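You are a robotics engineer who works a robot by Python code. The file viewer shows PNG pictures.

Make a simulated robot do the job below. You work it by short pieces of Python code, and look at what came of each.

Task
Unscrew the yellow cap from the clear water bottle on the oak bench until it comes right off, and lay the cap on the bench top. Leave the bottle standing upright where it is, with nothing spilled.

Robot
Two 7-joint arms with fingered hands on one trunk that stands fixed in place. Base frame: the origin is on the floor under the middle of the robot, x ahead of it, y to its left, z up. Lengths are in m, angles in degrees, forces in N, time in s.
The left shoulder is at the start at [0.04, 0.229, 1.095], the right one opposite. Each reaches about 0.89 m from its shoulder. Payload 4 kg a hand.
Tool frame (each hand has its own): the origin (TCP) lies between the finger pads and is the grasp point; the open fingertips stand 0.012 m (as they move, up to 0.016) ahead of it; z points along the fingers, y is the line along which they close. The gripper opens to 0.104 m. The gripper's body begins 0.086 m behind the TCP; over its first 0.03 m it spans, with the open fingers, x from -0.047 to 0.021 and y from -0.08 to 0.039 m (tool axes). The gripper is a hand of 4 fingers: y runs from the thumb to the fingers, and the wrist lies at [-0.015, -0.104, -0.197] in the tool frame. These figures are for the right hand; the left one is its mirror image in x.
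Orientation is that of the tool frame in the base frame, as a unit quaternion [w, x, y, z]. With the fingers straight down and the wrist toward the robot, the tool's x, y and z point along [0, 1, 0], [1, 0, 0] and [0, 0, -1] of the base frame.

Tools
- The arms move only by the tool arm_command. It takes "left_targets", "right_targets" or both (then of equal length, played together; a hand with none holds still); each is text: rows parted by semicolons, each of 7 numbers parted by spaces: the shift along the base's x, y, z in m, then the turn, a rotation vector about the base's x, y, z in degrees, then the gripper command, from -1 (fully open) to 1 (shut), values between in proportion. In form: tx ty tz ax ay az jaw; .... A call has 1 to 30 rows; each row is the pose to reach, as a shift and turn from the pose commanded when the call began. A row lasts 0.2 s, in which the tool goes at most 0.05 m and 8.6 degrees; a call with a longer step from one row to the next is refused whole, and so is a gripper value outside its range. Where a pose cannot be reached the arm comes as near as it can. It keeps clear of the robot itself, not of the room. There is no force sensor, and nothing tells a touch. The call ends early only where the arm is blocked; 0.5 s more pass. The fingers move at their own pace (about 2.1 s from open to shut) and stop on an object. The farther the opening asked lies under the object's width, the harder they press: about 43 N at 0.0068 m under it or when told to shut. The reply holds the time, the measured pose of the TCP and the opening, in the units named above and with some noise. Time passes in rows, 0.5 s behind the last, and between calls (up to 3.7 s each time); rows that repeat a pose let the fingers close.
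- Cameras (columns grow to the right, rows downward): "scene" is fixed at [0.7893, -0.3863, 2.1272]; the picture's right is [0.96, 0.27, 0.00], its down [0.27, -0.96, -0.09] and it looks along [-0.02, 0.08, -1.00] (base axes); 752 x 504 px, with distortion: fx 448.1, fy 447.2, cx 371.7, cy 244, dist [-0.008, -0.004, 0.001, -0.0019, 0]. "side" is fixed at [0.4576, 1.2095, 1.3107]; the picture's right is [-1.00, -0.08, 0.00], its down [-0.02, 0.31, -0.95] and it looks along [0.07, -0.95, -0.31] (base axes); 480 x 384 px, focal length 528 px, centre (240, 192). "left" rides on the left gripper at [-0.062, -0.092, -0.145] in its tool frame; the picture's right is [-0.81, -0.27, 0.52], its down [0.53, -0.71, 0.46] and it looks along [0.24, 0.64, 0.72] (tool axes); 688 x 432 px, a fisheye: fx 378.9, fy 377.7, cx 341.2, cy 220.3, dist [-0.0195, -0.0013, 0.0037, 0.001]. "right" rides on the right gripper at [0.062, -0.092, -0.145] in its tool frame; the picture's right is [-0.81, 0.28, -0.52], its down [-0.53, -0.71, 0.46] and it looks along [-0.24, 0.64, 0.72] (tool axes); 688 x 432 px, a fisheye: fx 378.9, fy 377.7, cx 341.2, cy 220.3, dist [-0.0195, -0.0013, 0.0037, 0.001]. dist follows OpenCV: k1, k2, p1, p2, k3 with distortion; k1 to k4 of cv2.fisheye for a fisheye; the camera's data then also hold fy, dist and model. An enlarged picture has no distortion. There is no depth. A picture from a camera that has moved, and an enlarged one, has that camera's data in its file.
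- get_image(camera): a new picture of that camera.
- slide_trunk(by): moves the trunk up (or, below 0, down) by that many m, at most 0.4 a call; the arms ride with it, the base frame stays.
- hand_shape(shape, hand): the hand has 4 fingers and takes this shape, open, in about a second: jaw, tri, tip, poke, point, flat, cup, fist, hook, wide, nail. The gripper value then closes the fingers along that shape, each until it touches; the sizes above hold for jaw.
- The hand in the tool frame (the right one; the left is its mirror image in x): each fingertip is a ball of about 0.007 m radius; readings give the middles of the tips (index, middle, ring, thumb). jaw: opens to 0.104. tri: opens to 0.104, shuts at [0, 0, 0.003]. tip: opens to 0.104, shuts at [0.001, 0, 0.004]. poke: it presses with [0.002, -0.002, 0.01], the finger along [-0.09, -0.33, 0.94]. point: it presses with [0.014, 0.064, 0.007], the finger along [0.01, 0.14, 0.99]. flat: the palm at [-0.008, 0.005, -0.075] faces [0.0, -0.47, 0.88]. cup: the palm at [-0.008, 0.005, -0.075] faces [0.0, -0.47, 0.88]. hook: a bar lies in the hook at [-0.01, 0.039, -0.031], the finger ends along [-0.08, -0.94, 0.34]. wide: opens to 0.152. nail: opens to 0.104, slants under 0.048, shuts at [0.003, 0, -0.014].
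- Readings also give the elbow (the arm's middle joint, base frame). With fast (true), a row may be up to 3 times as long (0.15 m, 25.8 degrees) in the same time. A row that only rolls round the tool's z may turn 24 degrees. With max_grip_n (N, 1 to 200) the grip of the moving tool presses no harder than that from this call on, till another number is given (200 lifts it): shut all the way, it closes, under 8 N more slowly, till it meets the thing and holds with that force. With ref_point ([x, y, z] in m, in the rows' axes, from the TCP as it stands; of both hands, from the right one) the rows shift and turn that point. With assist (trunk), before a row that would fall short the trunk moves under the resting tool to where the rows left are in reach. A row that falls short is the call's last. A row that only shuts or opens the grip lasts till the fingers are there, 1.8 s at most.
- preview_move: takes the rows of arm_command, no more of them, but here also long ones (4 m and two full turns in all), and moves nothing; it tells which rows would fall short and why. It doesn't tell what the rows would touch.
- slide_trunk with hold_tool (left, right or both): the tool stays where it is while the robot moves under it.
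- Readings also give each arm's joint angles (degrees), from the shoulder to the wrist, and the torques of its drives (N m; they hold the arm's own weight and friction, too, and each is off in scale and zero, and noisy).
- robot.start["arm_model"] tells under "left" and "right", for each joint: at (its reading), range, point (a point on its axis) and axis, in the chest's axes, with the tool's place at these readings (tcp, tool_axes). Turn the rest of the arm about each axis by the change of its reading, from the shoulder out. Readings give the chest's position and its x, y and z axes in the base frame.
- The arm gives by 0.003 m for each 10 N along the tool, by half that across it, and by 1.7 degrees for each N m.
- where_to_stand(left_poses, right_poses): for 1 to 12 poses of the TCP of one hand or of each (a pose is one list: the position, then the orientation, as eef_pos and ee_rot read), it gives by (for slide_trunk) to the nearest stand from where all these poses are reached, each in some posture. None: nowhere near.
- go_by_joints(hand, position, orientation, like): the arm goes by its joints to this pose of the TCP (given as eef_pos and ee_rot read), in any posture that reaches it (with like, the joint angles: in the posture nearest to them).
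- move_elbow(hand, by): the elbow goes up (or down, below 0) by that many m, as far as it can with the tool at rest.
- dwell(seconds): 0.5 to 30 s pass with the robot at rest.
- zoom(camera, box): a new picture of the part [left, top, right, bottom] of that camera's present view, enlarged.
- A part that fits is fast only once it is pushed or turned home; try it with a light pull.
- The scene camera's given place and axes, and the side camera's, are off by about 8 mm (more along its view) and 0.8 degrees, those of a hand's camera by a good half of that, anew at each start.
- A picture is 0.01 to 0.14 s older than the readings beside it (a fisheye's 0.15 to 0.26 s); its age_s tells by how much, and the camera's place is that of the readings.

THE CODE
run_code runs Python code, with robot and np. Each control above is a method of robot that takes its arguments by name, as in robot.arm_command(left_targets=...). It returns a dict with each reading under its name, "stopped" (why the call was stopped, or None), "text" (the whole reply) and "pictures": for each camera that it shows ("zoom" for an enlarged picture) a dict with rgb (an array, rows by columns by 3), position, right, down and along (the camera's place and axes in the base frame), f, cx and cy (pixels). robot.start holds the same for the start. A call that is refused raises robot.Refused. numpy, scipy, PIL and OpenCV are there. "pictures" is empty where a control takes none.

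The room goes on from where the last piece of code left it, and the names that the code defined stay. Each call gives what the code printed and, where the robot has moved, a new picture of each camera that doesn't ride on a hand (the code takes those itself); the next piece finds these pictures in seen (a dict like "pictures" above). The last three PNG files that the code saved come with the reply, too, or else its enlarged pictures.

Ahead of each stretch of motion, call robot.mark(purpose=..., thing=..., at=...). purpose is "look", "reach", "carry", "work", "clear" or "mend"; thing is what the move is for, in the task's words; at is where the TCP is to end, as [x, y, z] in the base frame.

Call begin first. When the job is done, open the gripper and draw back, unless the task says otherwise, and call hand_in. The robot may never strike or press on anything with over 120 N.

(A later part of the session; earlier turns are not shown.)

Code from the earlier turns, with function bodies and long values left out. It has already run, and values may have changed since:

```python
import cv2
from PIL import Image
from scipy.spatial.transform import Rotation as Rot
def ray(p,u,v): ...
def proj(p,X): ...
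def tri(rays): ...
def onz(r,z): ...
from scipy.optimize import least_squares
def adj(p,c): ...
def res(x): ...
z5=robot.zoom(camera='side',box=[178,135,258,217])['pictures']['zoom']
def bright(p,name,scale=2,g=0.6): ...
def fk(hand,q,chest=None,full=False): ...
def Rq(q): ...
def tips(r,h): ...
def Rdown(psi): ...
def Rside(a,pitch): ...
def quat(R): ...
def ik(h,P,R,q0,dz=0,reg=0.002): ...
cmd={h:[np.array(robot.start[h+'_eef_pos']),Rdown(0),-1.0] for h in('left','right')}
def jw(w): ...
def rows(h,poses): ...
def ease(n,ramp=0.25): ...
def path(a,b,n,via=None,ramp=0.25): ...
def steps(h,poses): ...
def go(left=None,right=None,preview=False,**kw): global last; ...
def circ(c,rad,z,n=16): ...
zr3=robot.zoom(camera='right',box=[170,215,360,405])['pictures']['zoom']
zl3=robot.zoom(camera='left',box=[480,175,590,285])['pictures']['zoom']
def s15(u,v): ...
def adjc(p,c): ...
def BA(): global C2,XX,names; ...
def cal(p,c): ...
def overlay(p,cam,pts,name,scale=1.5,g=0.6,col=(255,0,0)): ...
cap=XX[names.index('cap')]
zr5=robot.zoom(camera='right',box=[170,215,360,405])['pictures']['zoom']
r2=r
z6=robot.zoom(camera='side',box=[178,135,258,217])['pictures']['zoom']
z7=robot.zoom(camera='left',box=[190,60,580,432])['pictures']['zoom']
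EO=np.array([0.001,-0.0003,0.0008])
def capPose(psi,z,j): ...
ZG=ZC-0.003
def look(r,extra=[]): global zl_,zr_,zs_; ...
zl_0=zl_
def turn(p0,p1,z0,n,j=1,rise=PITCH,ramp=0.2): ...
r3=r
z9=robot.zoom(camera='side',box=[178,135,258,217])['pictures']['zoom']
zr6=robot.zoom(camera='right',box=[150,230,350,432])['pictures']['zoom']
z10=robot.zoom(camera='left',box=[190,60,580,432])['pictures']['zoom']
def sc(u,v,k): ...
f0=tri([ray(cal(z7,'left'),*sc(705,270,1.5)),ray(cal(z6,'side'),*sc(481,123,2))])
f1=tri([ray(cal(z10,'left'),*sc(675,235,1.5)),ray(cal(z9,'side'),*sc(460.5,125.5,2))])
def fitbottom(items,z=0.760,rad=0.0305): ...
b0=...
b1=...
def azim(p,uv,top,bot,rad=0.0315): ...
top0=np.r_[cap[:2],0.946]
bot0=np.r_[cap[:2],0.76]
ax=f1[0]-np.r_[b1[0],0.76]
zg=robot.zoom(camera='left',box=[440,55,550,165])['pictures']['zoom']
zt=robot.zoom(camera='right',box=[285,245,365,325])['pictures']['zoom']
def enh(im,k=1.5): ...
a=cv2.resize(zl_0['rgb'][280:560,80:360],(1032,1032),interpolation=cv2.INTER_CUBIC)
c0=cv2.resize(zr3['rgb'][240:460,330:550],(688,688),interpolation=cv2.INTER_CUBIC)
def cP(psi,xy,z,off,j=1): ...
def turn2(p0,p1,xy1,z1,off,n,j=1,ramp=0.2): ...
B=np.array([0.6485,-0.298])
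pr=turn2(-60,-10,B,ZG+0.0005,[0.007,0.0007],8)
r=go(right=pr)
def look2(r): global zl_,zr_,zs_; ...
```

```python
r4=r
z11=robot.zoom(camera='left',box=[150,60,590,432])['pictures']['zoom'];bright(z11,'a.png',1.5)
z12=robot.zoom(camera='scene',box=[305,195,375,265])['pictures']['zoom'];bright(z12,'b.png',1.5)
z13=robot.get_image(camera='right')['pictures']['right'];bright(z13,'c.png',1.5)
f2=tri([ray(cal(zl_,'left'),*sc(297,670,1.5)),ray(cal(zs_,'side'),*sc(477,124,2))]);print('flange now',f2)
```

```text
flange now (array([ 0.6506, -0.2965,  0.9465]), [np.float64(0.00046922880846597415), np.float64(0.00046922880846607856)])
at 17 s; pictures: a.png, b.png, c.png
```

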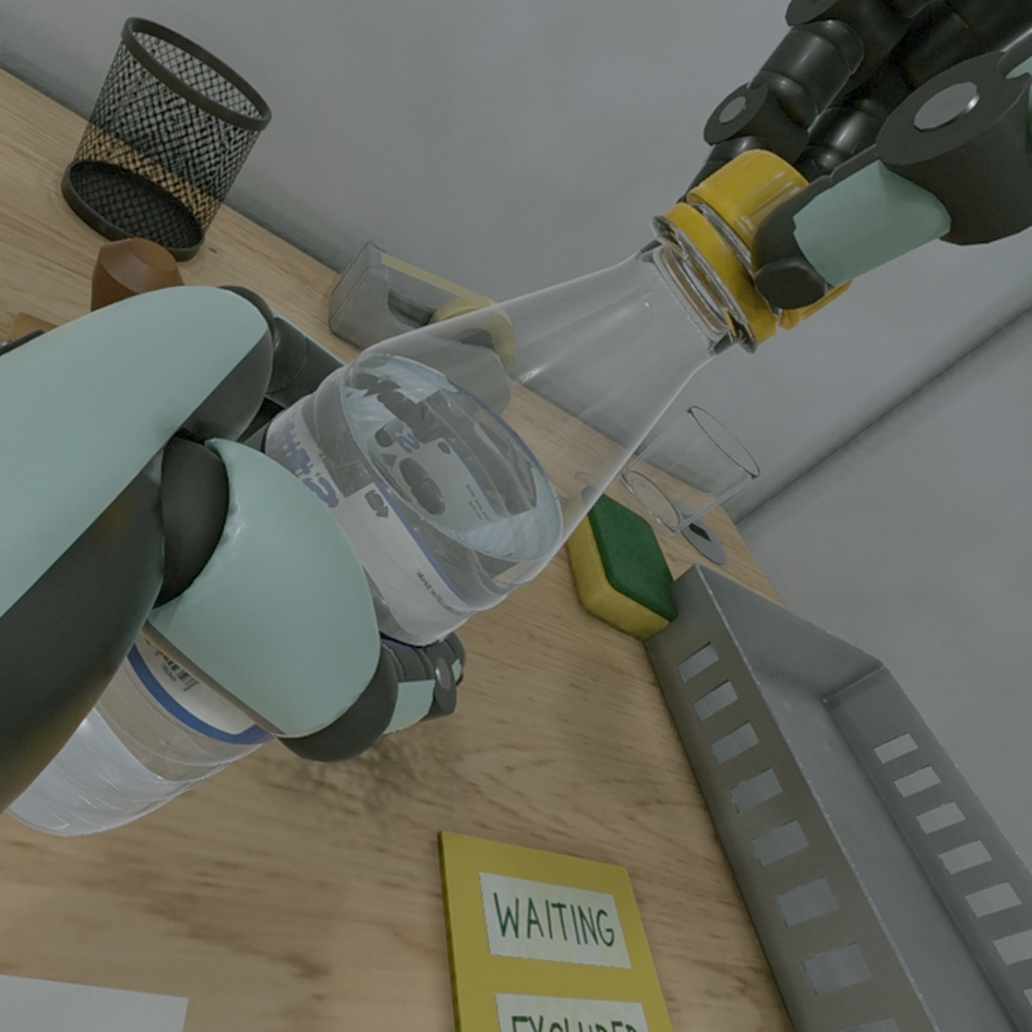

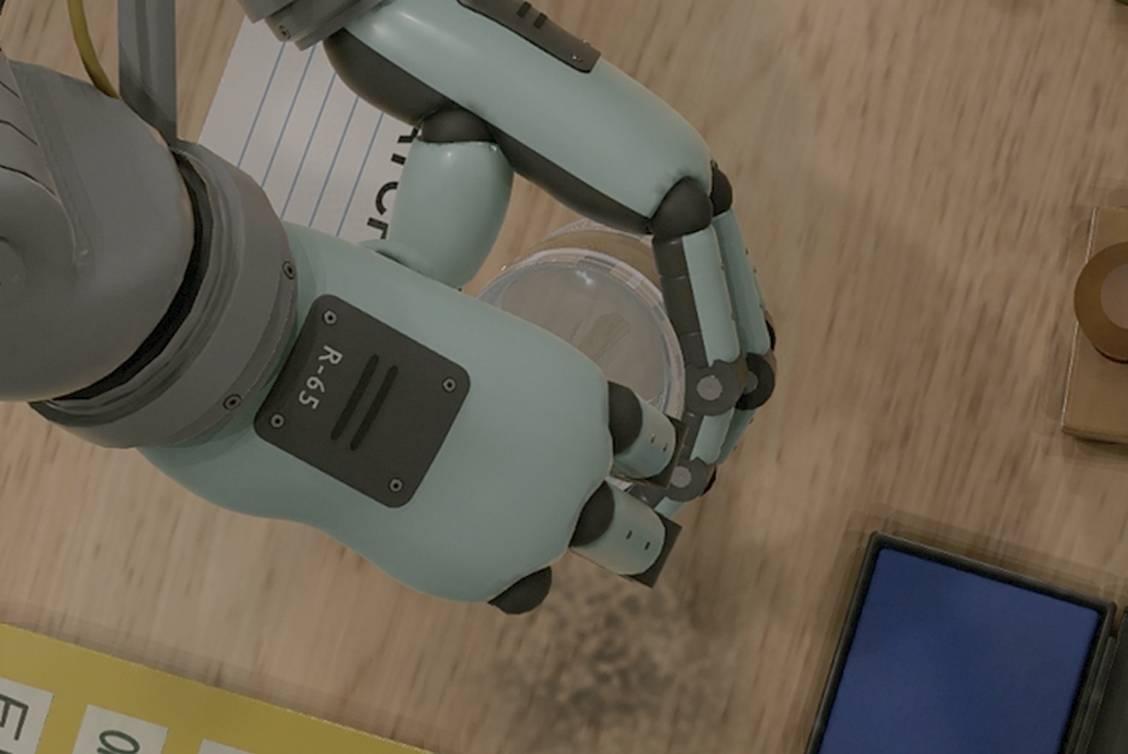

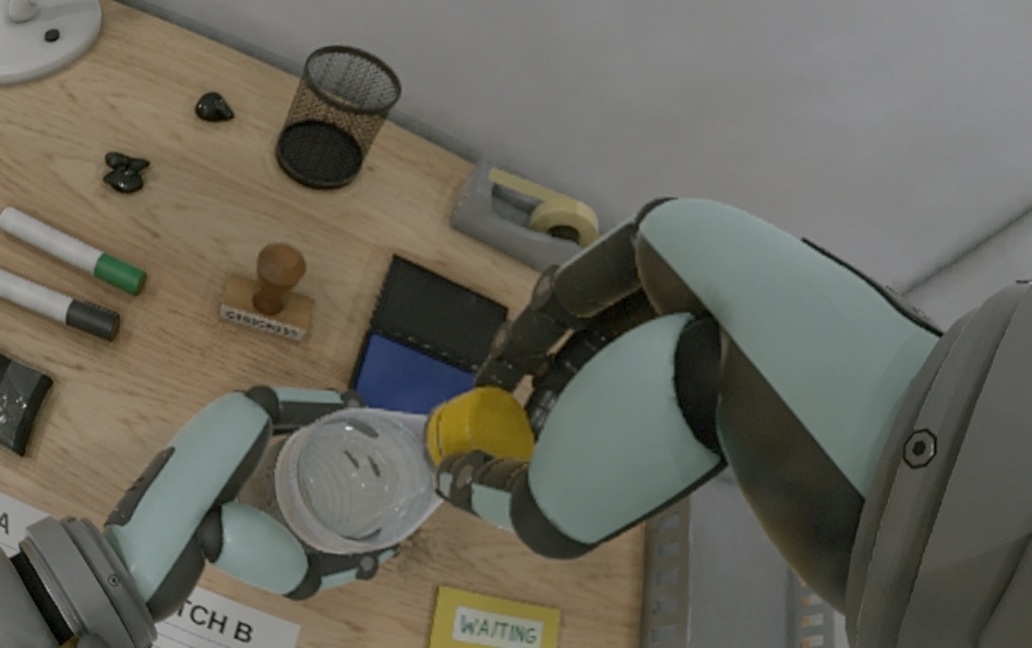

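```python
HP=np.array([-0.02,0,0.002,0.005,0.012,0.131,0.188,0.1935,0.195,0.1965,0.2135,0.2156,0.24]);RP=np.array([-0.3,0.022,0.027,0.0295,0.0313,0.0313,0.013,0.013,0.0158,0.0152,0.0153,0.013,-0.3])
def axis(x):
    a=np.array([np.tan(np.radians(x[3])),np.tan(np.radians(x[4])),1]);return a/np.linalg.norm(a)
def fitbottle(items,x0,extra=[]):
    rs=[ray(cal(p,c),*sc(u,v,k)) for p,c,k,uvs in items for u,v in uvs]
    def f(x):
        a=axis(x);b=x[:3];out=[]
        for o,d in rs:
            t=(b+0.1*a-o)@d+np.linspace(-0.16,0.16,1601);Q=o+t[:,None]*d-b;h=Q@a
            out.append(np.min(np.linalg.norm(Q-h[:,None]*a,axis=1)-np.interp(h,HP,RP))*1000)
        for p,c,k,uv,hh in extra:
            o,d=ray(cal(p,c),*sc(*uv,k));out+=list(np.cross(b+hh*a-o,d)*1500)
        return np.array(out)
    s=least_squares(f,x0,x_scale=[.001,.001,.001,.3,.3],diff_step=None,loss='soft_l1',jac='3-point')
    x=s.x;a=axis(x);print('foot',x[:3],'lean x,y',x[3:],'cap mid',x[:3]+0.209*a,'lowest',x[2]-0.026*np.hypot(a[0],a[1]),'res',np.round(s.fun,1));return x
def bmodel(x):
    a=axis(x);e1=np.cross([0,1,0],a);e1/=np.linalg.norm(e1);e2=np.cross(a,e1)
    return [x[:3]+h*a+np.interp(h,HP,RP)*(np.cos(t)*e1+np.sin(t)*e2) for h in(0.005,0.06,0.131,0.195,0.2135) for t in np.linspace(0,2*np.pi,24,endpoint=False)]
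it=[(z11,'left',1.5,[(500,303),(580,277),(400,337),(680,393),(620,470),(575,535),(270,742),(200,785),(130,820),(70,836),(20,822)]),
(zs_,'side',2,[(392,700),(582,700),(388,600),(581,600),(386,320),(576,320),(420,200),(538,200),(485,752)]),
(zr_,'right',1.5,[(500,234),(580,243),(600,520),(550,575)]),
(z12,'scene',1.5,[(580,249),(683,370),(590,219)])]
xb=fitbottle(it,np.array([0.648,-0.26,0.755,0,-11.]),[(zl_,'left',1.5,(297,670),0.195),(zs_,'side',2,(477,124),0.195)])
overlay(z11,'left',bmodel(xb),'a.png');overlay(zs_,'side',bmodel(xb),'b.png',2)
a=axis(xb)
print('barcode end',azim(cal(z11,'left'),sc(195,682,1.5),xb[:3]+0.2*a,xb[:3]))
print('tooth now',azim(cal(zl_,'left'),sc(474,752,1.5),xb[:3]+0.2*a,xb[:3],0.015))
print('tooth first',azim(cal(zl3,'left'),sc(445,605,1.5),top0,bot0,0.015))
print('tooth mid',azim(cal(zg,'left'),sc(462,692,1.5),f1[0],np.r_[b1[0],0.76],0.015))
RLm=Rq(r4['left_ee_rot']).as_matrix();PLm=np.array(r4['left_eef_pos'])
for h in(0.07,0.085,0.1,0.115):print(h,(xb[:3]+h*a-PLm)@RLm)
```

```text
foot [ 0.6431 -0.2493  0.7558] lean x,y [  2.0905 -13.6174] cap mid [ 0.6505 -0.2984  0.9588] lowest 0.7495727155577414 res [ 0.1 -0.7  0.8 -0.   0.4  1.8 -0.4 -0.2 -0.9  1.8  3.3 -0.7 -1.7 -0.  -1.5  0.2 -0.7  0.9  0.1  0.3  0.1 -0.9 -0.4  0.3 -6.9 -8.4  0.5 -1.7 -2.1
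 -1.3 -1.7 -0.4  0.7]
barcode end (np.float64(155.25286655306843), np.float64(0.0726591733062997))
tooth now (np.float64(-161.76064048097854), np.float64(0.201914062296091))
tooth first (np.float64(144.77169469360388), np.float64(0.19115593252726015))
tooth mid (np.float64(156.39807702422638), np.float64(0.19229296700690937))
0.07 [ 0.0352  0.0039 -0.0297]
0.085 [ 0.0203  0.0035 -0.0313]
0.1 [ 0.0054  0.0032 -0.033 ]
0.115 [-0.0095  0.0029 -0.0346]
at 17 s; pictures: a.png, b.png
```

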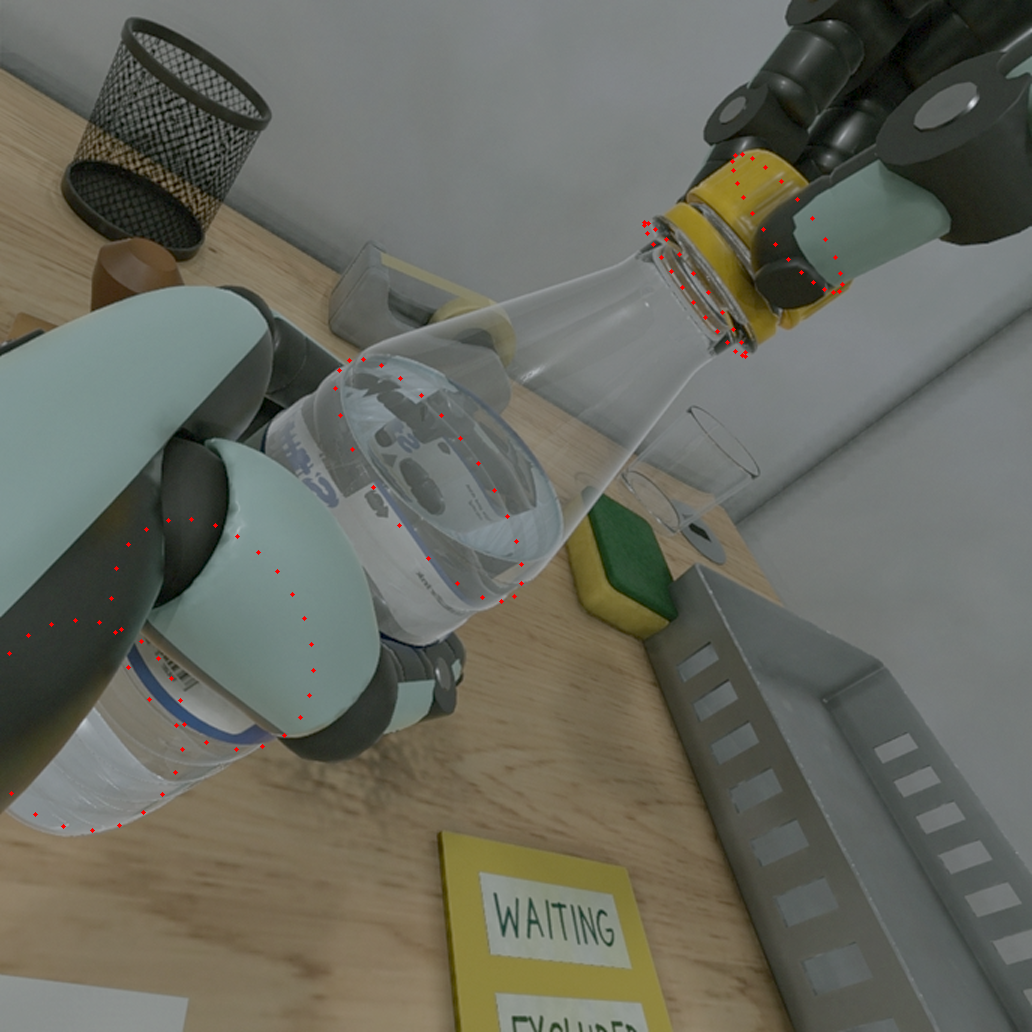

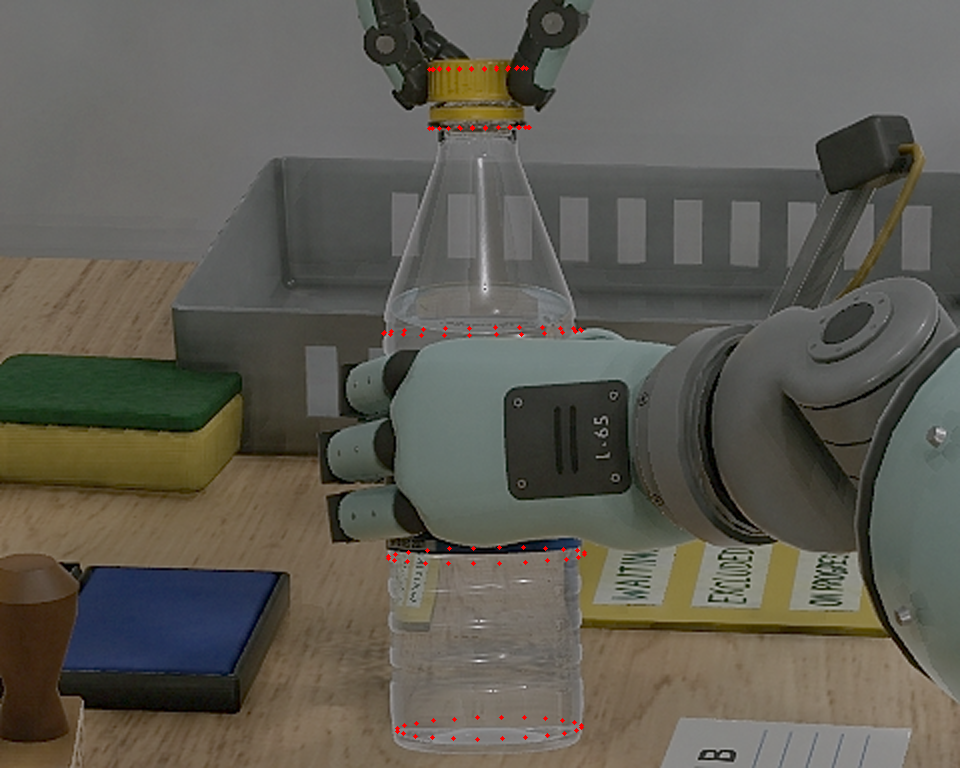

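```python
Pc=xb[:3]+0.209*a
rv=np.cross(a,[0,0,1]);rv=rv/np.linalg.norm(rv)*np.arccos(a[2])
Bt=np.array([0.6495,-0.3000])
n=8;pl=[];P0,R0,_=cmd['left']
sh=np.r_[Bt-Pc[:2],0.0003]
for s in ease(n,0.3):
    Rs=Rot.from_rotvec(rv*s).as_matrix()
    pl.append([Pc+Rs@(P0-Pc)+s*sh+[0,0,0.002*np.sin(np.pi*s)],Rs@R0,1])
pr=turn2(-10,-22,Bt,ZG+0.0005,[0.007,0.0007],n,ramp=0.3)
for p,s in zip(pr,ease(n,0.3)):p[0]=p[0]+[0,0,0.002*np.sin(np.pi*s)]
print(pl[-1],steps('left',pl),steps('right',pr))
print(go(pl,pr,preview=True)['text'])
for aa in(-78,-70):
  for zz in(0.852,0.862):
    R=Rside(aa,3);G=np.r_[Bt,zz]+0.036*R[:,2]-0.001*R[:,1]
    print(aa,zz,G,go(left=pl+[[G,R,-0.4]],preview=True)['text'].split('\n')[0])
    q,e=ik('left',G,R,np.array(r4['left_joint angles']));print(np.round(q),e)
```

```text
[array([ 0.6529, -0.3332,  0.8514]), array([[-0.0363,  0.9784,  0.2035],
       [ 0.1038,  0.2062, -0.973 ],
       [-0.9939, -0.0142, -0.109 ]]), 1] [np.float64(0.00519044779698704), np.float64(2.4291707486052547)] [np.float64(0.0008557909837939839), np.float64(2.117647058823532)]
every row is in reach
left fingertips at the last pose, as now bent (base frame): [[0.673, -0.331, 0.859], [0.669, -0.33, 0.841], [0.674, -0.325, 0.824], [0.633, -0.336, 0.85]]
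right fingertips at the last pose, as now bent (base frame): [[0.669, -0.305, 0.959], [0.657, -0.321, 0.96], [0.632, -0.328, 1.03], [0.634, -0.291, 0.962]]
-78 0.852 [ 0.656  -0.3354  0.8501] left hand would fall short: row 9 (row 9: joint 2, 7 at its end (1 is at the shoulder); short by 0.006 m and 4.0 degrees; the last pose is in reach with the trunk moved by -0.05 m; with assist the robot looks for a place from which the rows are in reach)
[ 50. -22. -56.  40. -53. -10. 171.] 8.882326593325226
-78 0.862 [ 0.656  -0.3354  0.8601] left hand would fall short: row 9 (row 9: joint 2, 7 at its end (1 is at the shoulder); short by 0.009 m and 4.0 degrees; another posture of the arm reaches the last pose; with assist the robot looks for a place from which the rows are in reach)
[ 50. -22. -56.  41. -52. -11. 171.] 6.046872040882362
-70 0.852 [ 0.6609 -0.3341  0.8501] left hand would fall short: row 9 (row 9: joint 2, 7 at its end (1 is at the shoulder); short by 0.01 m and 8.0 degrees; the last pose is in reach with the trunk moved by -0.05 m; with assist the robot looks for a place from which the rows are in reach)
[ 50. -22. -61.  43. -49. -22. 171.] 13.369195537274841
-70 0.862 [ 0.6609 -0.3341  0.8601] left hand would fall short: row 9 (row 9: joint 2, 7 at its end (1 is at the shoulder); short by 0.012 m and 8.0 degrees; the last pose is in reach with the trunk moved by -0.05 m; with assist the robot looks for a place from which the rows are in reach)
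[ 51. -22. -61.  43. -48. -23. 171.] 10.675709657644358
at 17 s; pictures: scene, side
```

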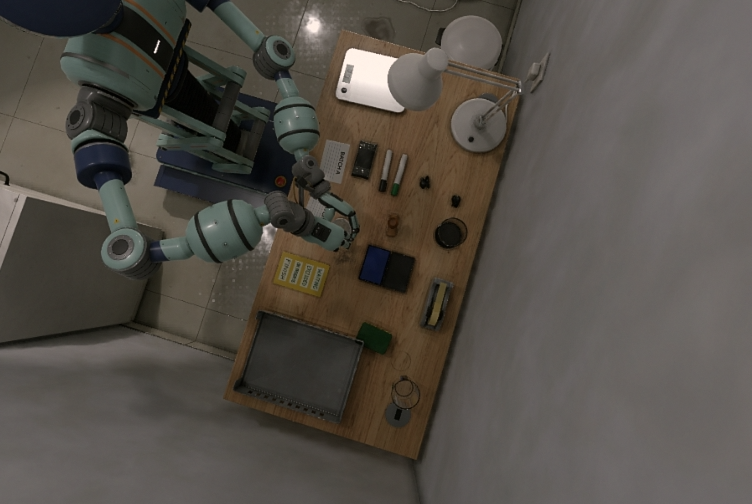

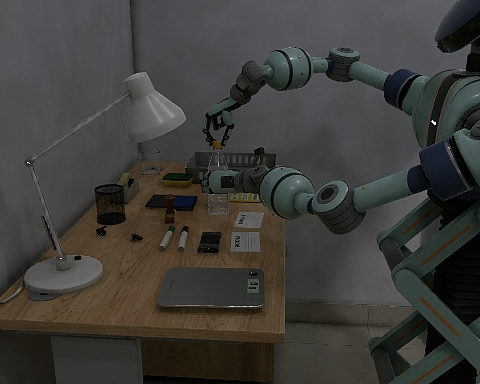

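```python
for aa in(-84,-88,-92,-98):
  for pit in(2,5):
    R=Rside(aa,pit);G=np.r_[Bt,0.856]+0.034*R[:,2]-0.001*R[:,1]
    pp=path(cmd['left'],[G,R,1],8)
    q=np.array(r4['left_joint angles'])
    for p in pp:q,e=ik('left',p[0],p[1],q)
    print(aa,pit,G,go(left=pp,preview=True)['text'].split('\n')[0][:130],np.round(q),round(e,1))
```

```text
-84 2 [ 0.6521 -0.3339  0.8548] left hand would fall short: row 7, 8 (row 7: joint 2 at its end (1 is at the shoulder); short by 0.006 m and 4.0 degrees; the last [ 50. -22. -51.  38. -56.  -1. 171.] 7.3
-84 5 [ 0.652  -0.3338  0.853 ] left hand would fall short: row 7, 8 (row 7: joint 2 at its end (1 is at the shoulder); short by 0.004 m and 2.0 degrees; another  [ 51. -22. -54.  37. -54.  -2. 171.] 2.1
-88 2 [ 0.6497 -0.334   0.8548] left hand would fall short: row 7, 8 (row 7: joint 2 at its end (1 is at the shoulder); short by 0.003 m and 2.0 degrees; the last [ 56. -22. -65.  29.  27.  10. 104.] 0.0
-88 5 [ 0.6497 -0.3339  0.853 ] every row is in reach [ 54. -22. -57.  32. -13.   5. 133.] 0.0
-92 2 [ 0.6473 -0.3339  0.8548] left hand would fall short: row 7, 8 (row 7: joint 2 at its end (1 is at the shoulder); short by 0.004 m and 3.0 degrees; the last [ 64. -22. -90.  24.  49.  17. 109.] 0.3
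-92 5 [ 0.6473 -0.3338  0.853 ] left hand would fall short: row 8 (row 8: joint 2 at its end (1 is at the shoulder); short by 0.004 m and 2.0 degrees; the last po [ 58. -22. -65.  28.  -5.  10. 136.] 0.0
-98 2 [ 0.6438 -0.3335  0.8548] left hand would fall short: row 7, 8 (row 7: joint 2 at its end (1 is at the shoulder); short by 0.006 m and 5.0 degrees; the last [ 65. -22. -90.  21.  29.  21. 129.] 5.6
-98 5 [ 0.6438 -0.3334  0.853 ] left hand would fall short: row 7, 8 (row 7: joint 2 at its end (1 is at the shoulder); short by 0.005 m and 3.0 degrees; the last [ 66. -22. -90.  21.  24.  19. 133.] 3.3
at 17 s; pictures: scene, side
```

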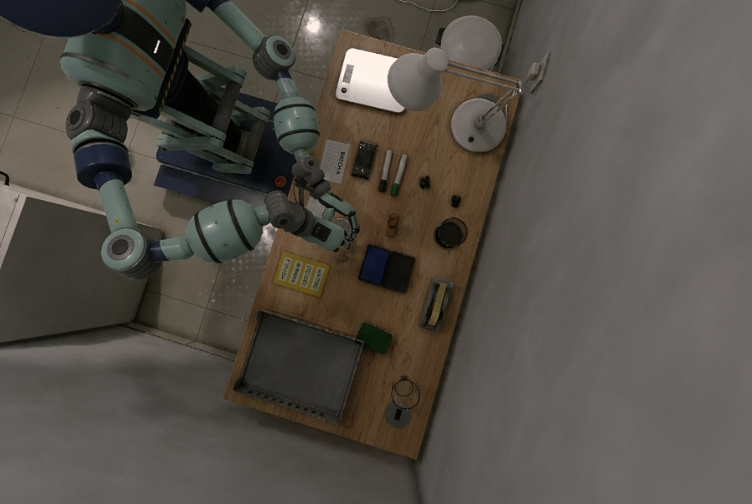

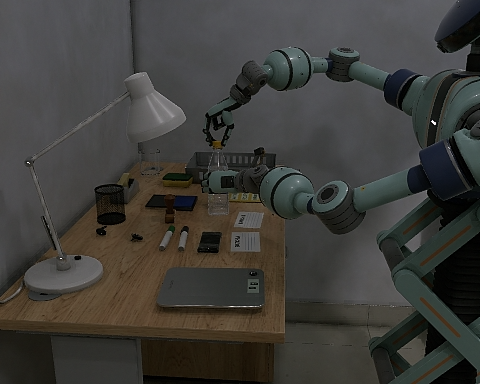

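```python
for Bq in([0.647,-0.297],[0.6455,-0.2945]):
 for aa in(-80,-84,-87):
  for pit in(3,5):
    R=Rside(aa,pit);G=np.r_[Bq,0.856]+0.034*R[:,2]-0.001*R[:,1]
    pp=path(cmd['left'],[G,R,1],8)
    q=np.array(r4['left_joint angles'])
    for p in pp:q,e=ik('left',p[0],p[1],q)
    print(Bq,aa,pit,go(left=pp,preview=True)['text'].split('\n')[0][:130],np.round(q),round(e,1))
```

```text
[0.647, -0.297] -80 3 left hand would fall short: row 7, 8 (row 7: joint 2, 7 at its end (1 is at the shoulder); short by 0.004 m and 2.0 degrees; anoth [ 48. -22. -52.  40. -57.  -7. 171.] 3.7
[0.647, -0.297] -80 5 left hand would fall short: row 8 (row 8: joint 2, 7 at its end (1 is at the shoulder); short by 0.003 m and 1.0 degrees; another  [ 49. -22. -54.  39. -55.  -7. 171.] 0.1
[0.647, -0.297] -84 3 every row is in reach [ 49. -22. -50.  39. -58.  -1. 171.] 3.3
[0.647, -0.297] -84 5 every row is in reach [ 50. -22. -51.  38. -45.  -1. 159.] 0.0
[0.647, -0.297] -87 3 every row is in reach [ 52. -22. -53.  34. -11.   5. 128.] 0.0
[0.647, -0.297] -87 5 every row is in reach [ 52. -21. -56.  36. -16.   2. 135.] 0.0
[0.6455, -0.2945] -80 3 left hand would fall short: row 8 (row 8: joint 2, 7 at its end (1 is at the shoulder); short by 0.004 m and 2.0 degrees; another  [ 47. -22. -51.  41. -58.  -6. 171.] 2.1
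[0.6455, -0.2945] -80 5 every row is in reach [ 48. -22. -51.  41. -47.  -7. 159.] 0.0
[0.6455, -0.2945] -84 3 every row is in reach [ 49. -22. -50.  38.  37.   1.  76.] 0.0
[0.6455, -0.2945] -84 5 every row is in reach [ 49. -21. -52.  40. -24.  -2. 137.] 0.0
[0.6455, -0.2945] -87 3 every row is in reach [ 51. -21. -52.  36. -18.   4. 135.] 0.0
[0.6455, -0.2945] -87 5 every row is in reach [ 52. -20. -57.  38. -16.   1. 136.] 0.0
at 17 s; pictures: scene, side
```

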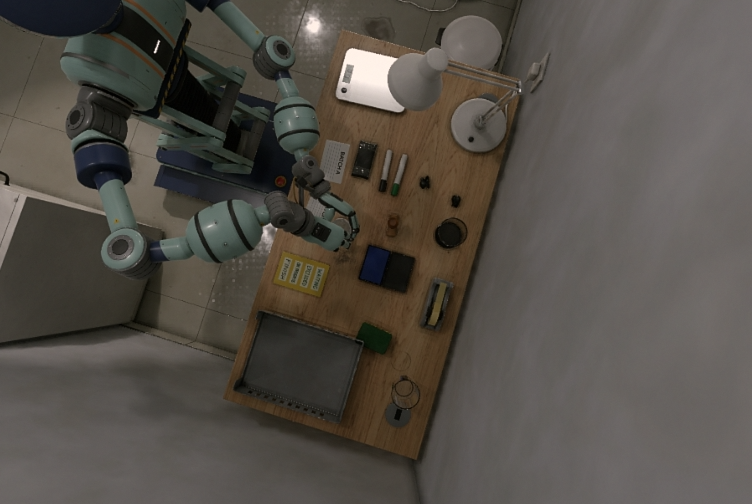

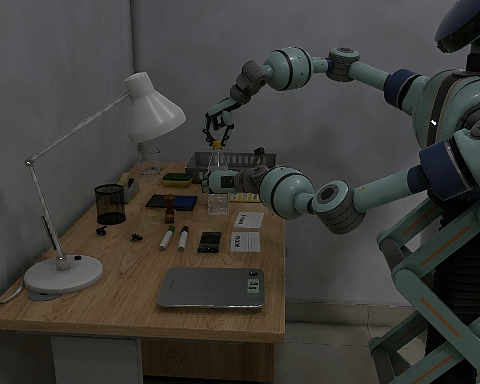

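```python
Bt=np.array([0.6462,-0.2958])
n=8;pl=[];P0,R0,_=cmd['left']
sh=np.r_[Bt-Pc[:2],0.0003]
for s in ease(n,0.3):
    Rs=Rot.from_euler('z',-8*s,degrees=True).as_matrix()@Rot.from_rotvec(rv*s).as_matrix()
    pl.append([Pc+Rs@(P0-Pc)+s*sh+[0,0,0.002*np.sin(np.pi*s)],Rs@R0,1])
pr=turn2(-10,-30,Bt,ZG+0.0005,[0.007,0.0007],n,ramp=0.3)
for p,s in zip(pr,ease(n,0.3)):p[0]=p[0]+[0,0,0.002*np.sin(np.pi*s)]
t=go(pl,pr,preview=True)['text'];print(t)
assert t.startswith('every')
robot.mark(purpose='mend',thing='clear water bottle (stand it upright again)',at=pl[-1][0].tolist())
r=go(pl,pr);print(r['text'])
r5=r
zl_=robot.zoom(camera='left',box=[150,0,640,432])['pictures']['zoom'];bright(zl_,'a.png',1.5)
zr_=robot.zoom(camera='right',box=[150,205,387,432])['pictures']['zoom'];bright(zr_,'b.png',1.5)
zs_=robot.zoom(camera='side',box=[178,135,258,217])['pictures']['zoom'];bright(zs_,'c.png')
```

```text
every row is in reach
left fingertips at the last pose, as now bent (base frame): [[0.665, -0.33, 0.859], [0.661, -0.328, 0.841], [0.668, -0.324, 0.824], [0.625, -0.33, 0.85]]
right fingertips at the last pose, as now bent (base frame): [[0.664, -0.303, 0.959], [0.651, -0.317, 0.96], [0.625, -0.321, 1.03], [0.632, -0.285, 0.962]]
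t: 19.5
left_eef_pos: [0.6421, -0.3303, 0.8504]
left_ee_rot: [0.484, 0.507, 0.548, -0.457]
left_grip_width: 0.0329
left_shape: jaw
left_fingertips: [[-0.0059, 0.023, 0.002], [0.0116, 0.0152, 0.0013], [0.027, 0.0197, -0.0011], [0.0001, -0.0176, 0.0007]]
left_joint angles: [52.3, -19.5, -58.4, 39.4, -21.2, -1.7, 141.8]
left_joint torques: [31.89, -8.15, 4.05, 6.82, 0.12, 1.25, 0.34]
left_elbow: [0.2994, 0.0882, 0.9116]
right_eef_pos: [0.6413, -0.3013, 0.9657]
right_ee_rot: [0.001, 0.866, 0.501, 0.0]
right_grip_width: 0.006
right_shape: tri
right_fingertips: [[0.0063, -0.0043, -0.0014], [-0.0063, 0.0123, 0.0031], [-0.0248, -0.0068, -0.063], [-0.0074, 0.0058, -0.005]]
right_joint angles: [114.9, 46.1, -113.2, 94.2, 69.4, -75.3, 80.8]
right_joint torques: [20.43, -2.16, 5.84, -3.6, -0.57, -1.08, 0.01]
right_elbow: [0.2804, -0.4563, 1.1943]
left joints allow a turn about the tool's z of: [0.0, -20.0]
right joints allow a turn about the tool's z of: [100.0, -130.0]
trunk travel left (down, up): [-0.3, 0.207]
chest position: [0.0158, -0.0011, 1.0941]
chest axes: [[0.9999, 0.0, -0.0142], [0.0, 1.0, 0.0003], [0.0142, -0.0003, 0.9999]]
at 20 s; pictures: scene, side, a.png, b.png, c.png
```

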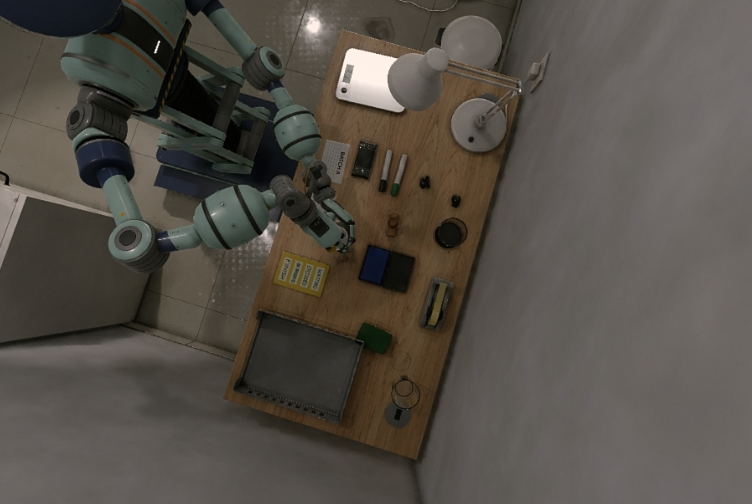

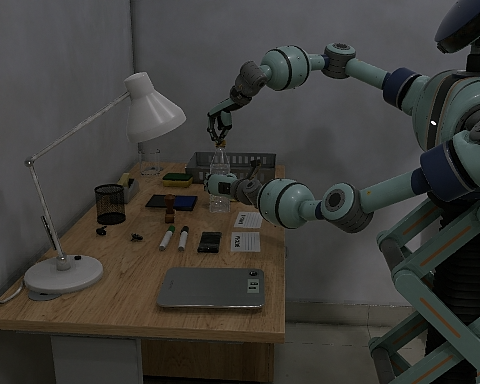

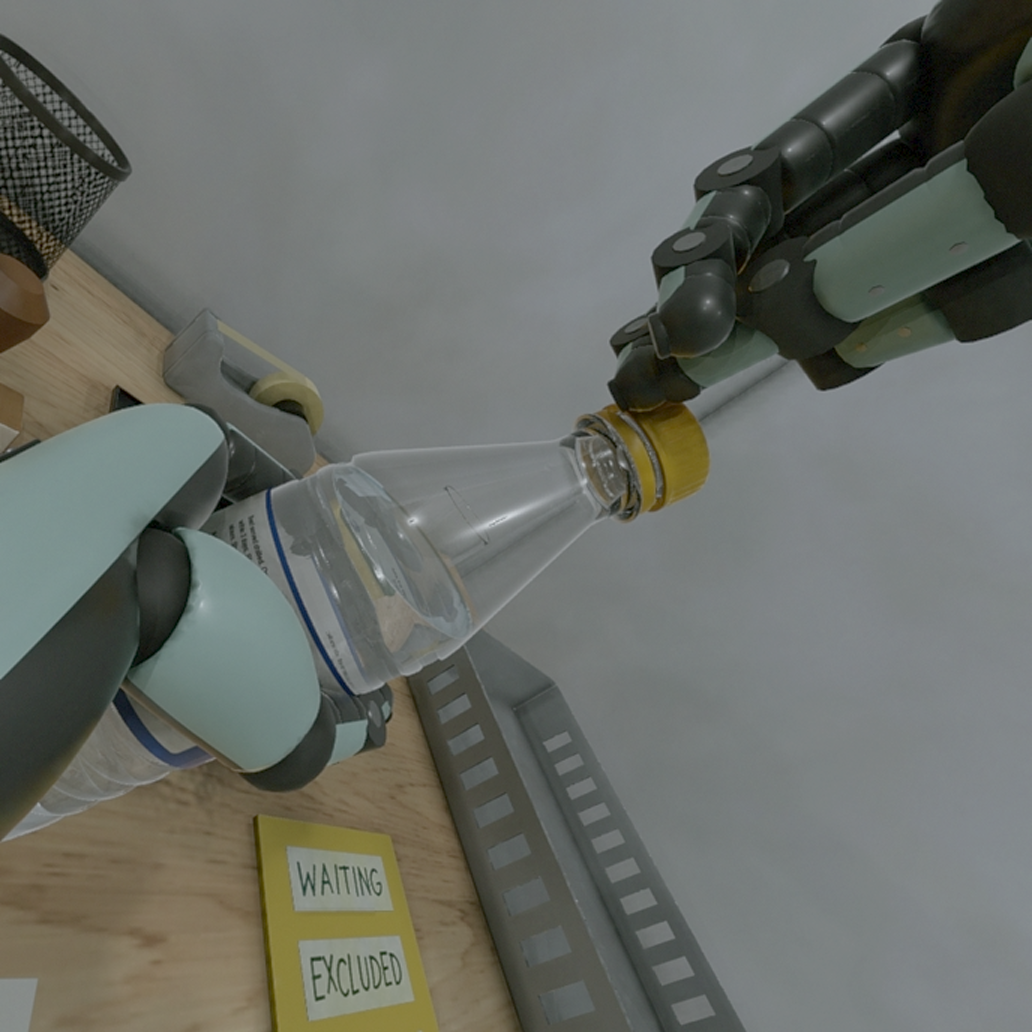

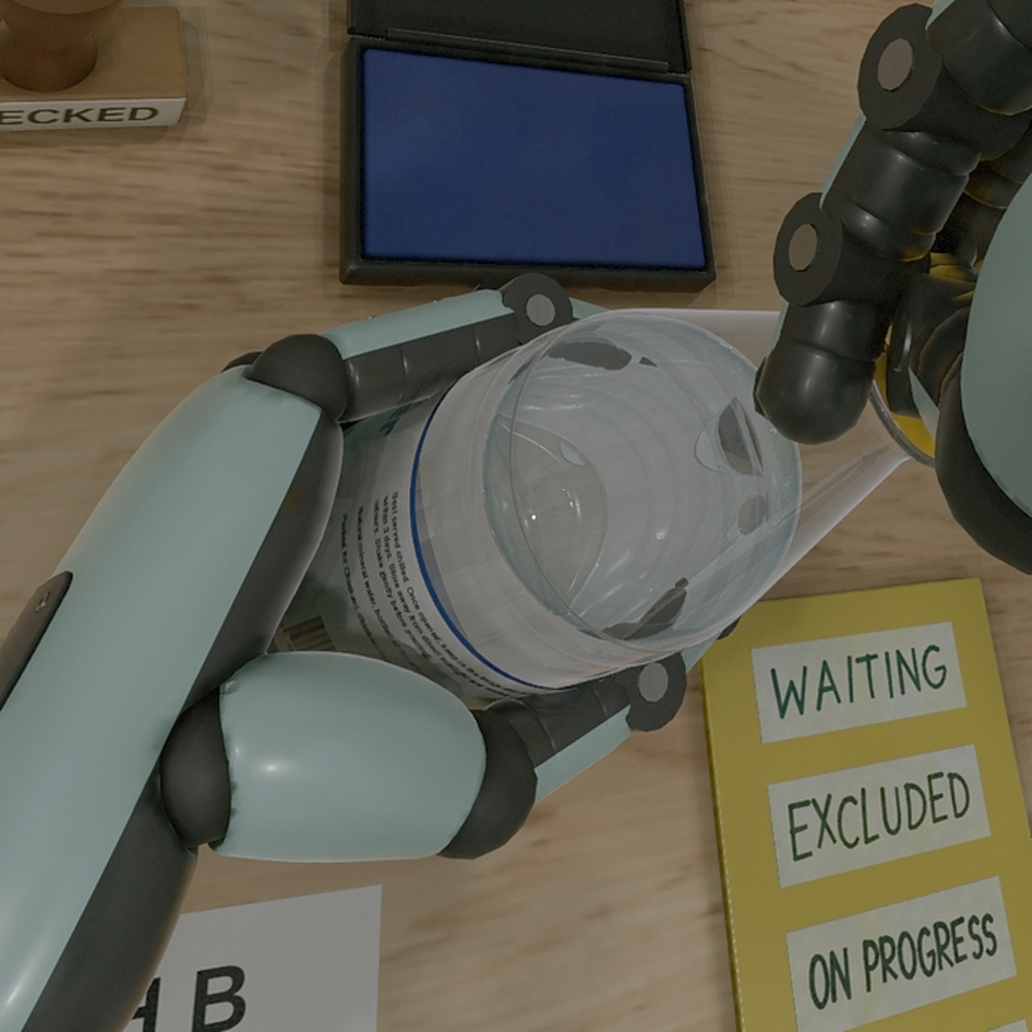

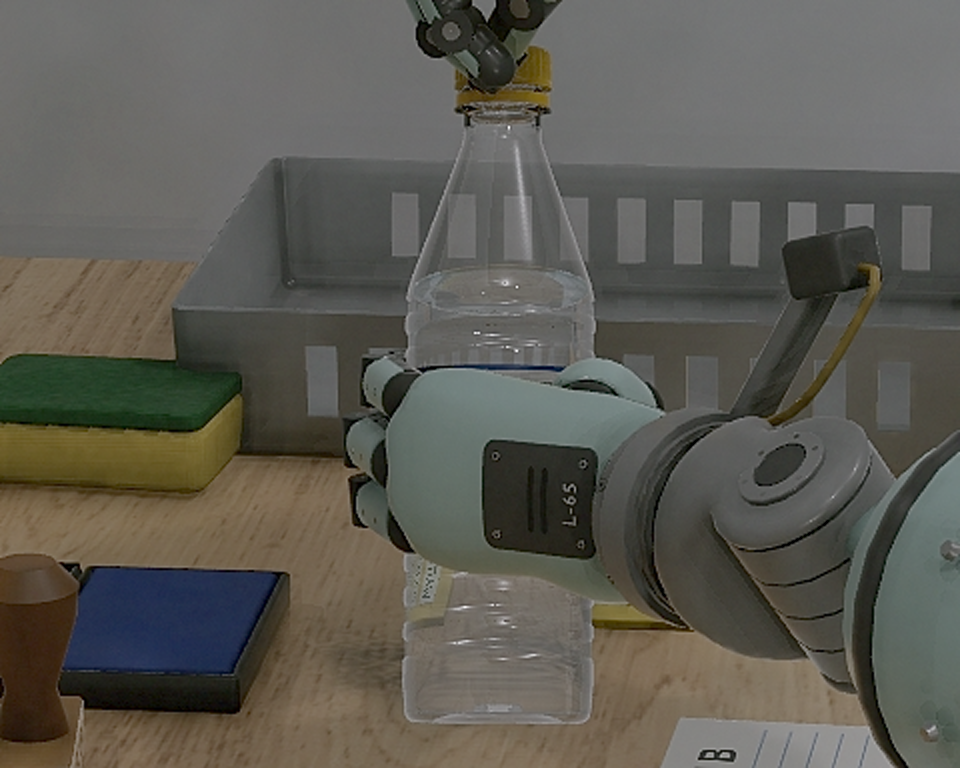

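```python
z12=robot.zoom(camera='scene',box=[305,205,375,275])['pictures']['zoom'];bright(z12,'c.png',1.5)
it=[(zl_,'left',1.5,[(400,450),(480,446),(550,441),(570,547),(530,587),(490,622),(100,802),(160,779),(300,479)]),
(zs_,'side',2,[(403,700),(593,700),(403,610),(593,610),(406,325),(595,325),(439,200),(566,200),(500,724)]),
(zr_,'right',1.5,[(700,310),(760,312),(850,507),(790,568),(470,372)])]
xb=fitbottle(it,np.array([0.645,-0.28,0.755,0,-11.]),[(zl_,'left',1.5,(605,468),0.196),(zs_,'side',2,(503,110),0.196)])
overlay(zl_,'left',bmodel(xb),'a.png');overlay(zs_,'side',bmodel(xb),'b.png',2)
a=axis(xb)
RLm=Rq(r5['left_ee_rot']).as_matrix();PLm=np.array(r5['left_eef_pos'])
for h in(0.07,0.085,0.1,0.115):print(h,(xb[:3]+h*a-PLm)@RLm)
print('barcode start',azim(cal(zr_,'right'),sc(300,620,1.5),xb[:3]+0.2*a,xb[:3]))
```

```text
foot [ 0.6416 -0.2582  0.7605] lean x,y [  1.5998 -21.4313] cap mid [ 0.647  -0.3346  0.955 ] lowest 0.7509604829488272 res [ 0.5 -0.4 -0.8 -1.   0.2  0.4 -0.5 -0.2 -1.   0.3  0.6 -0.9 -1.  -1.  -1.   0.2  0.9 -0.1 -0.1 -0.6 -2.1 -0.8 -0.7  0.1  0.2  1.1  0.1  0.1 -0.3]
0.07 [ 0.0299  0.0047 -0.0432]
0.085 [ 0.0154  0.0046 -0.0393]
0.1 [ 0.0009  0.0045 -0.0354]
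0.115 [-0.0136  0.0044 -0.0316]
barcode start (np.float64(112.01668109497457), np.float64(0.07066240243255857))
at 20 s; pictures: c.png, a.png, b.png
```

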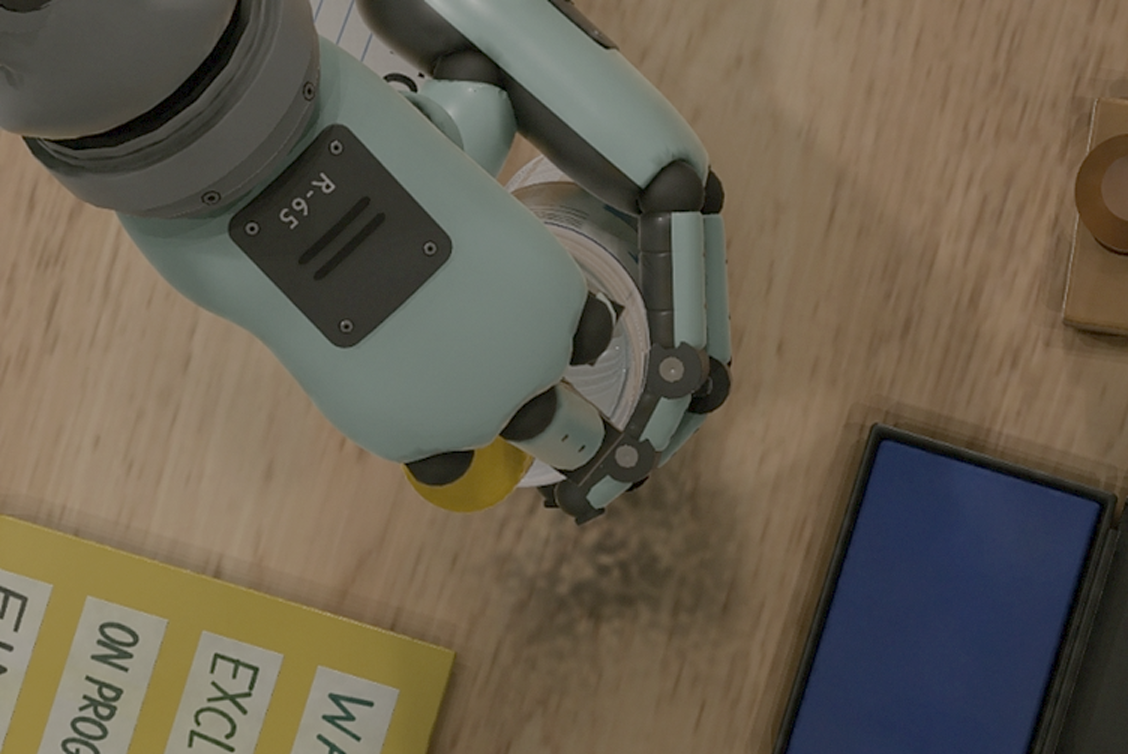

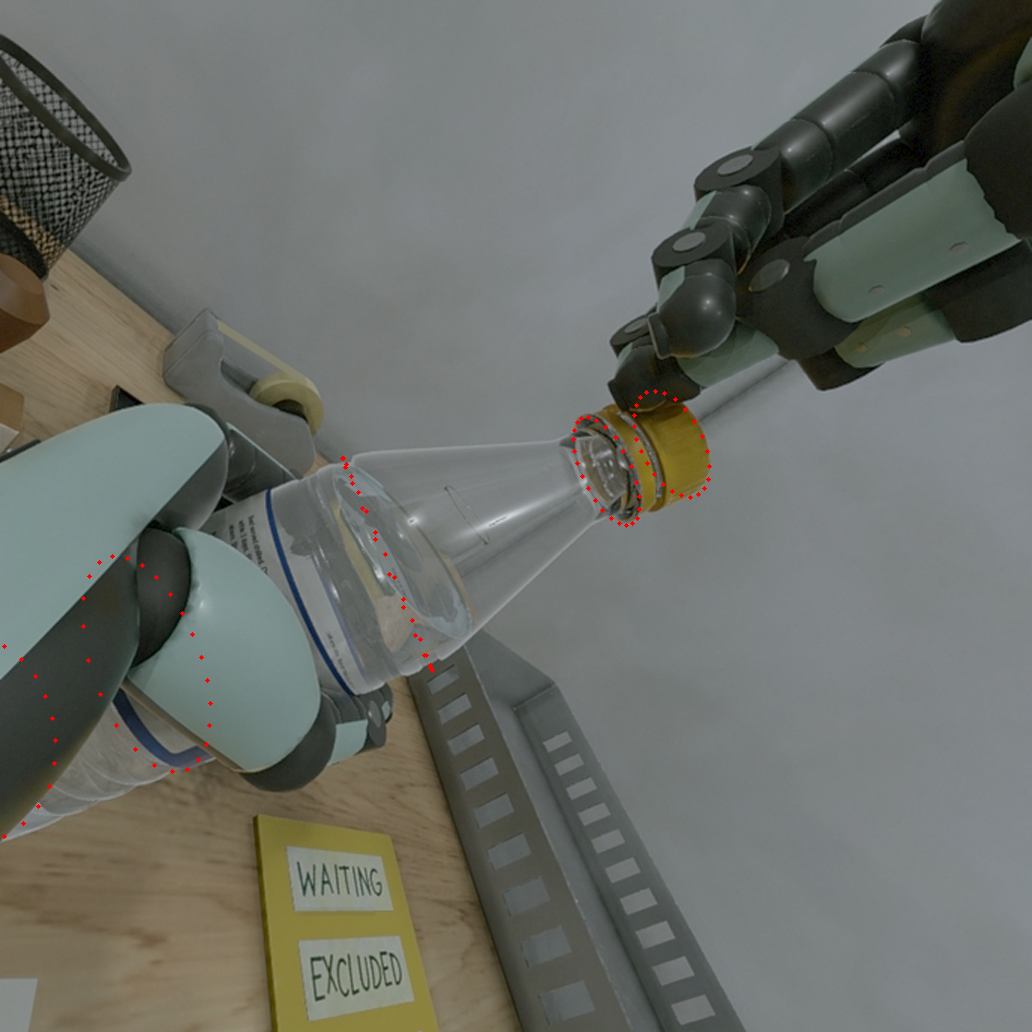

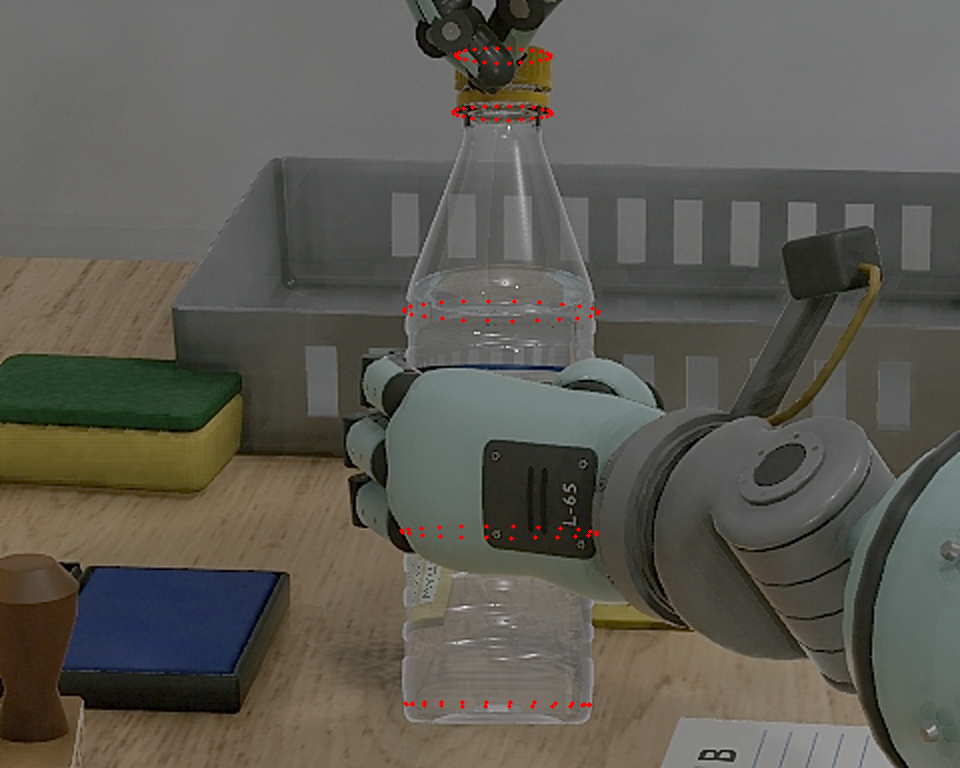

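```python
def align(a):
    v=np.cross([0,0,1],a);s=np.linalg.norm(v)
    return np.eye(3) if s<1e-9 else Rot.from_rotvec(v/s*np.arccos(a[2])).as_matrix()
EO=np.array([0.0005,0,0.0])
def aP(psi,top,a,depth,off,j):
    R=align(a)@Rdown(psi);return [top-depth*a+EO-R@np.r_[off,0],R,j]
top=xb[:3]+0.2156*a;print(top)
hov=aP(-85,top,a,-0.028,[0.001,0.0006],jw(0.056))
P0,R0,_=cmd['right']
up=[[P0+[0,0.002,0.008],R0,1],[P0+[0,0.002,0.02],R0,jw(0.012)]]
pr=up+path(up[-1],hov,10,via=up[-1][0]+[0,-0.005,0.025],ramp=0.2)
for i,p in enumerate(pr[2:]):p[2]=jw(min(0.056,0.012+0.009*(i+1)))
print(steps('right',pr))
t=go(right=pr+[aP(p,top,a,0.0025,[0,0],0) for p in(-85,-60,-40,-20,0)],preview=True)['text'];print(t)
assert t.startswith('every')
robot.mark(purpose='mend',thing='yellow cap (grip it anew)',at=top.tolist())
r=go(right=pr);print(r['text'])
r6=r
zl_=robot.zoom(camera='left',box=[440,110,660,330])['pictures']['zoom']
zr_=robot.zoom(camera='right',box=[190,205,387,402])['pictures']['zoom']
zs_=robot.zoom(camera='side',box=[178,135,258,217])['pictures']['zoom']
m=bmodel(xb)+list(tips(r,'right'))+[top]
overlay(zl_,'left',m,'a.png');overlay(zr_,'right',m,'b.png');overlay(zs_,'side',m,'c.png',2)
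```

```text
[ 0.6472 -0.337   0.9611]
[np.float64(0.01200000000000001), np.float64(7.342457118757782)]
every row is in reach
right fingertips at the last pose, as now bent (base frame): [[0.652, -0.326, 0.959], [0.657, -0.342, 0.953], [0.64, -0.38, 1.003], [0.641, -0.337, 0.958]]
t: 22.4
left_eef_pos: [0.6438, -0.3292, 0.8525]
left_ee_rot: [0.487, 0.503, 0.546, -0.46]
left_grip_width: 0.0329
left_shape: jaw
left_fingertips: [[-0.0051, 0.0226, 0.0023], [0.0116, 0.0152, 0.0013], [0.027, 0.0189, -0.0019], [0.0001, -0.0176, 0.0007]]
left_joint angles: [51.7, -19.4, -57.3, 39.9, -21.5, -1.3, 141.4]
left_joint torques: [29.52, -10.35, 3.01, 7.77, -0.17, 1.22, -0.04]
left_elbow: [0.2975, 0.0908, 0.9117]
right_eef_pos: [0.6447, -0.3461, 0.9891]
right_ee_rot: [-0.188, 0.981, 0.042, -0.009]
right_grip_width: 0.0542
right_shape: tri
right_fingertips: [[0.0088, 0.0336, 0.0033], [-0.0096, 0.0355, 0.0044], [-0.0243, -0.0074, -0.0554], [-0.0006, -0.0361, 0.0035]]
right_joint angles: [111.9, 38.2, -109.1, 63.8, 92.5, -97.1, 106.9]
right_joint torques: [23.43, -4.8, 6.04, -2.33, -0.13, -0.24, 0.18]
right_elbow: [0.3114, -0.4195, 1.1947]
right joints allow a turn about the tool's z of: [30.0, -150.0]
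trunk travel left (down, up): [-0.3, 0.207]
chest position: [0.0156, -0.0006, 1.0955]
chest axes: [[0.9999, 0.0, -0.0143], [0.0, 1.0, 0.0001], [0.0143, -0.0001, 0.9999]]
at 22 s; pictures: scene, side, a.png, b.png, c.png
```

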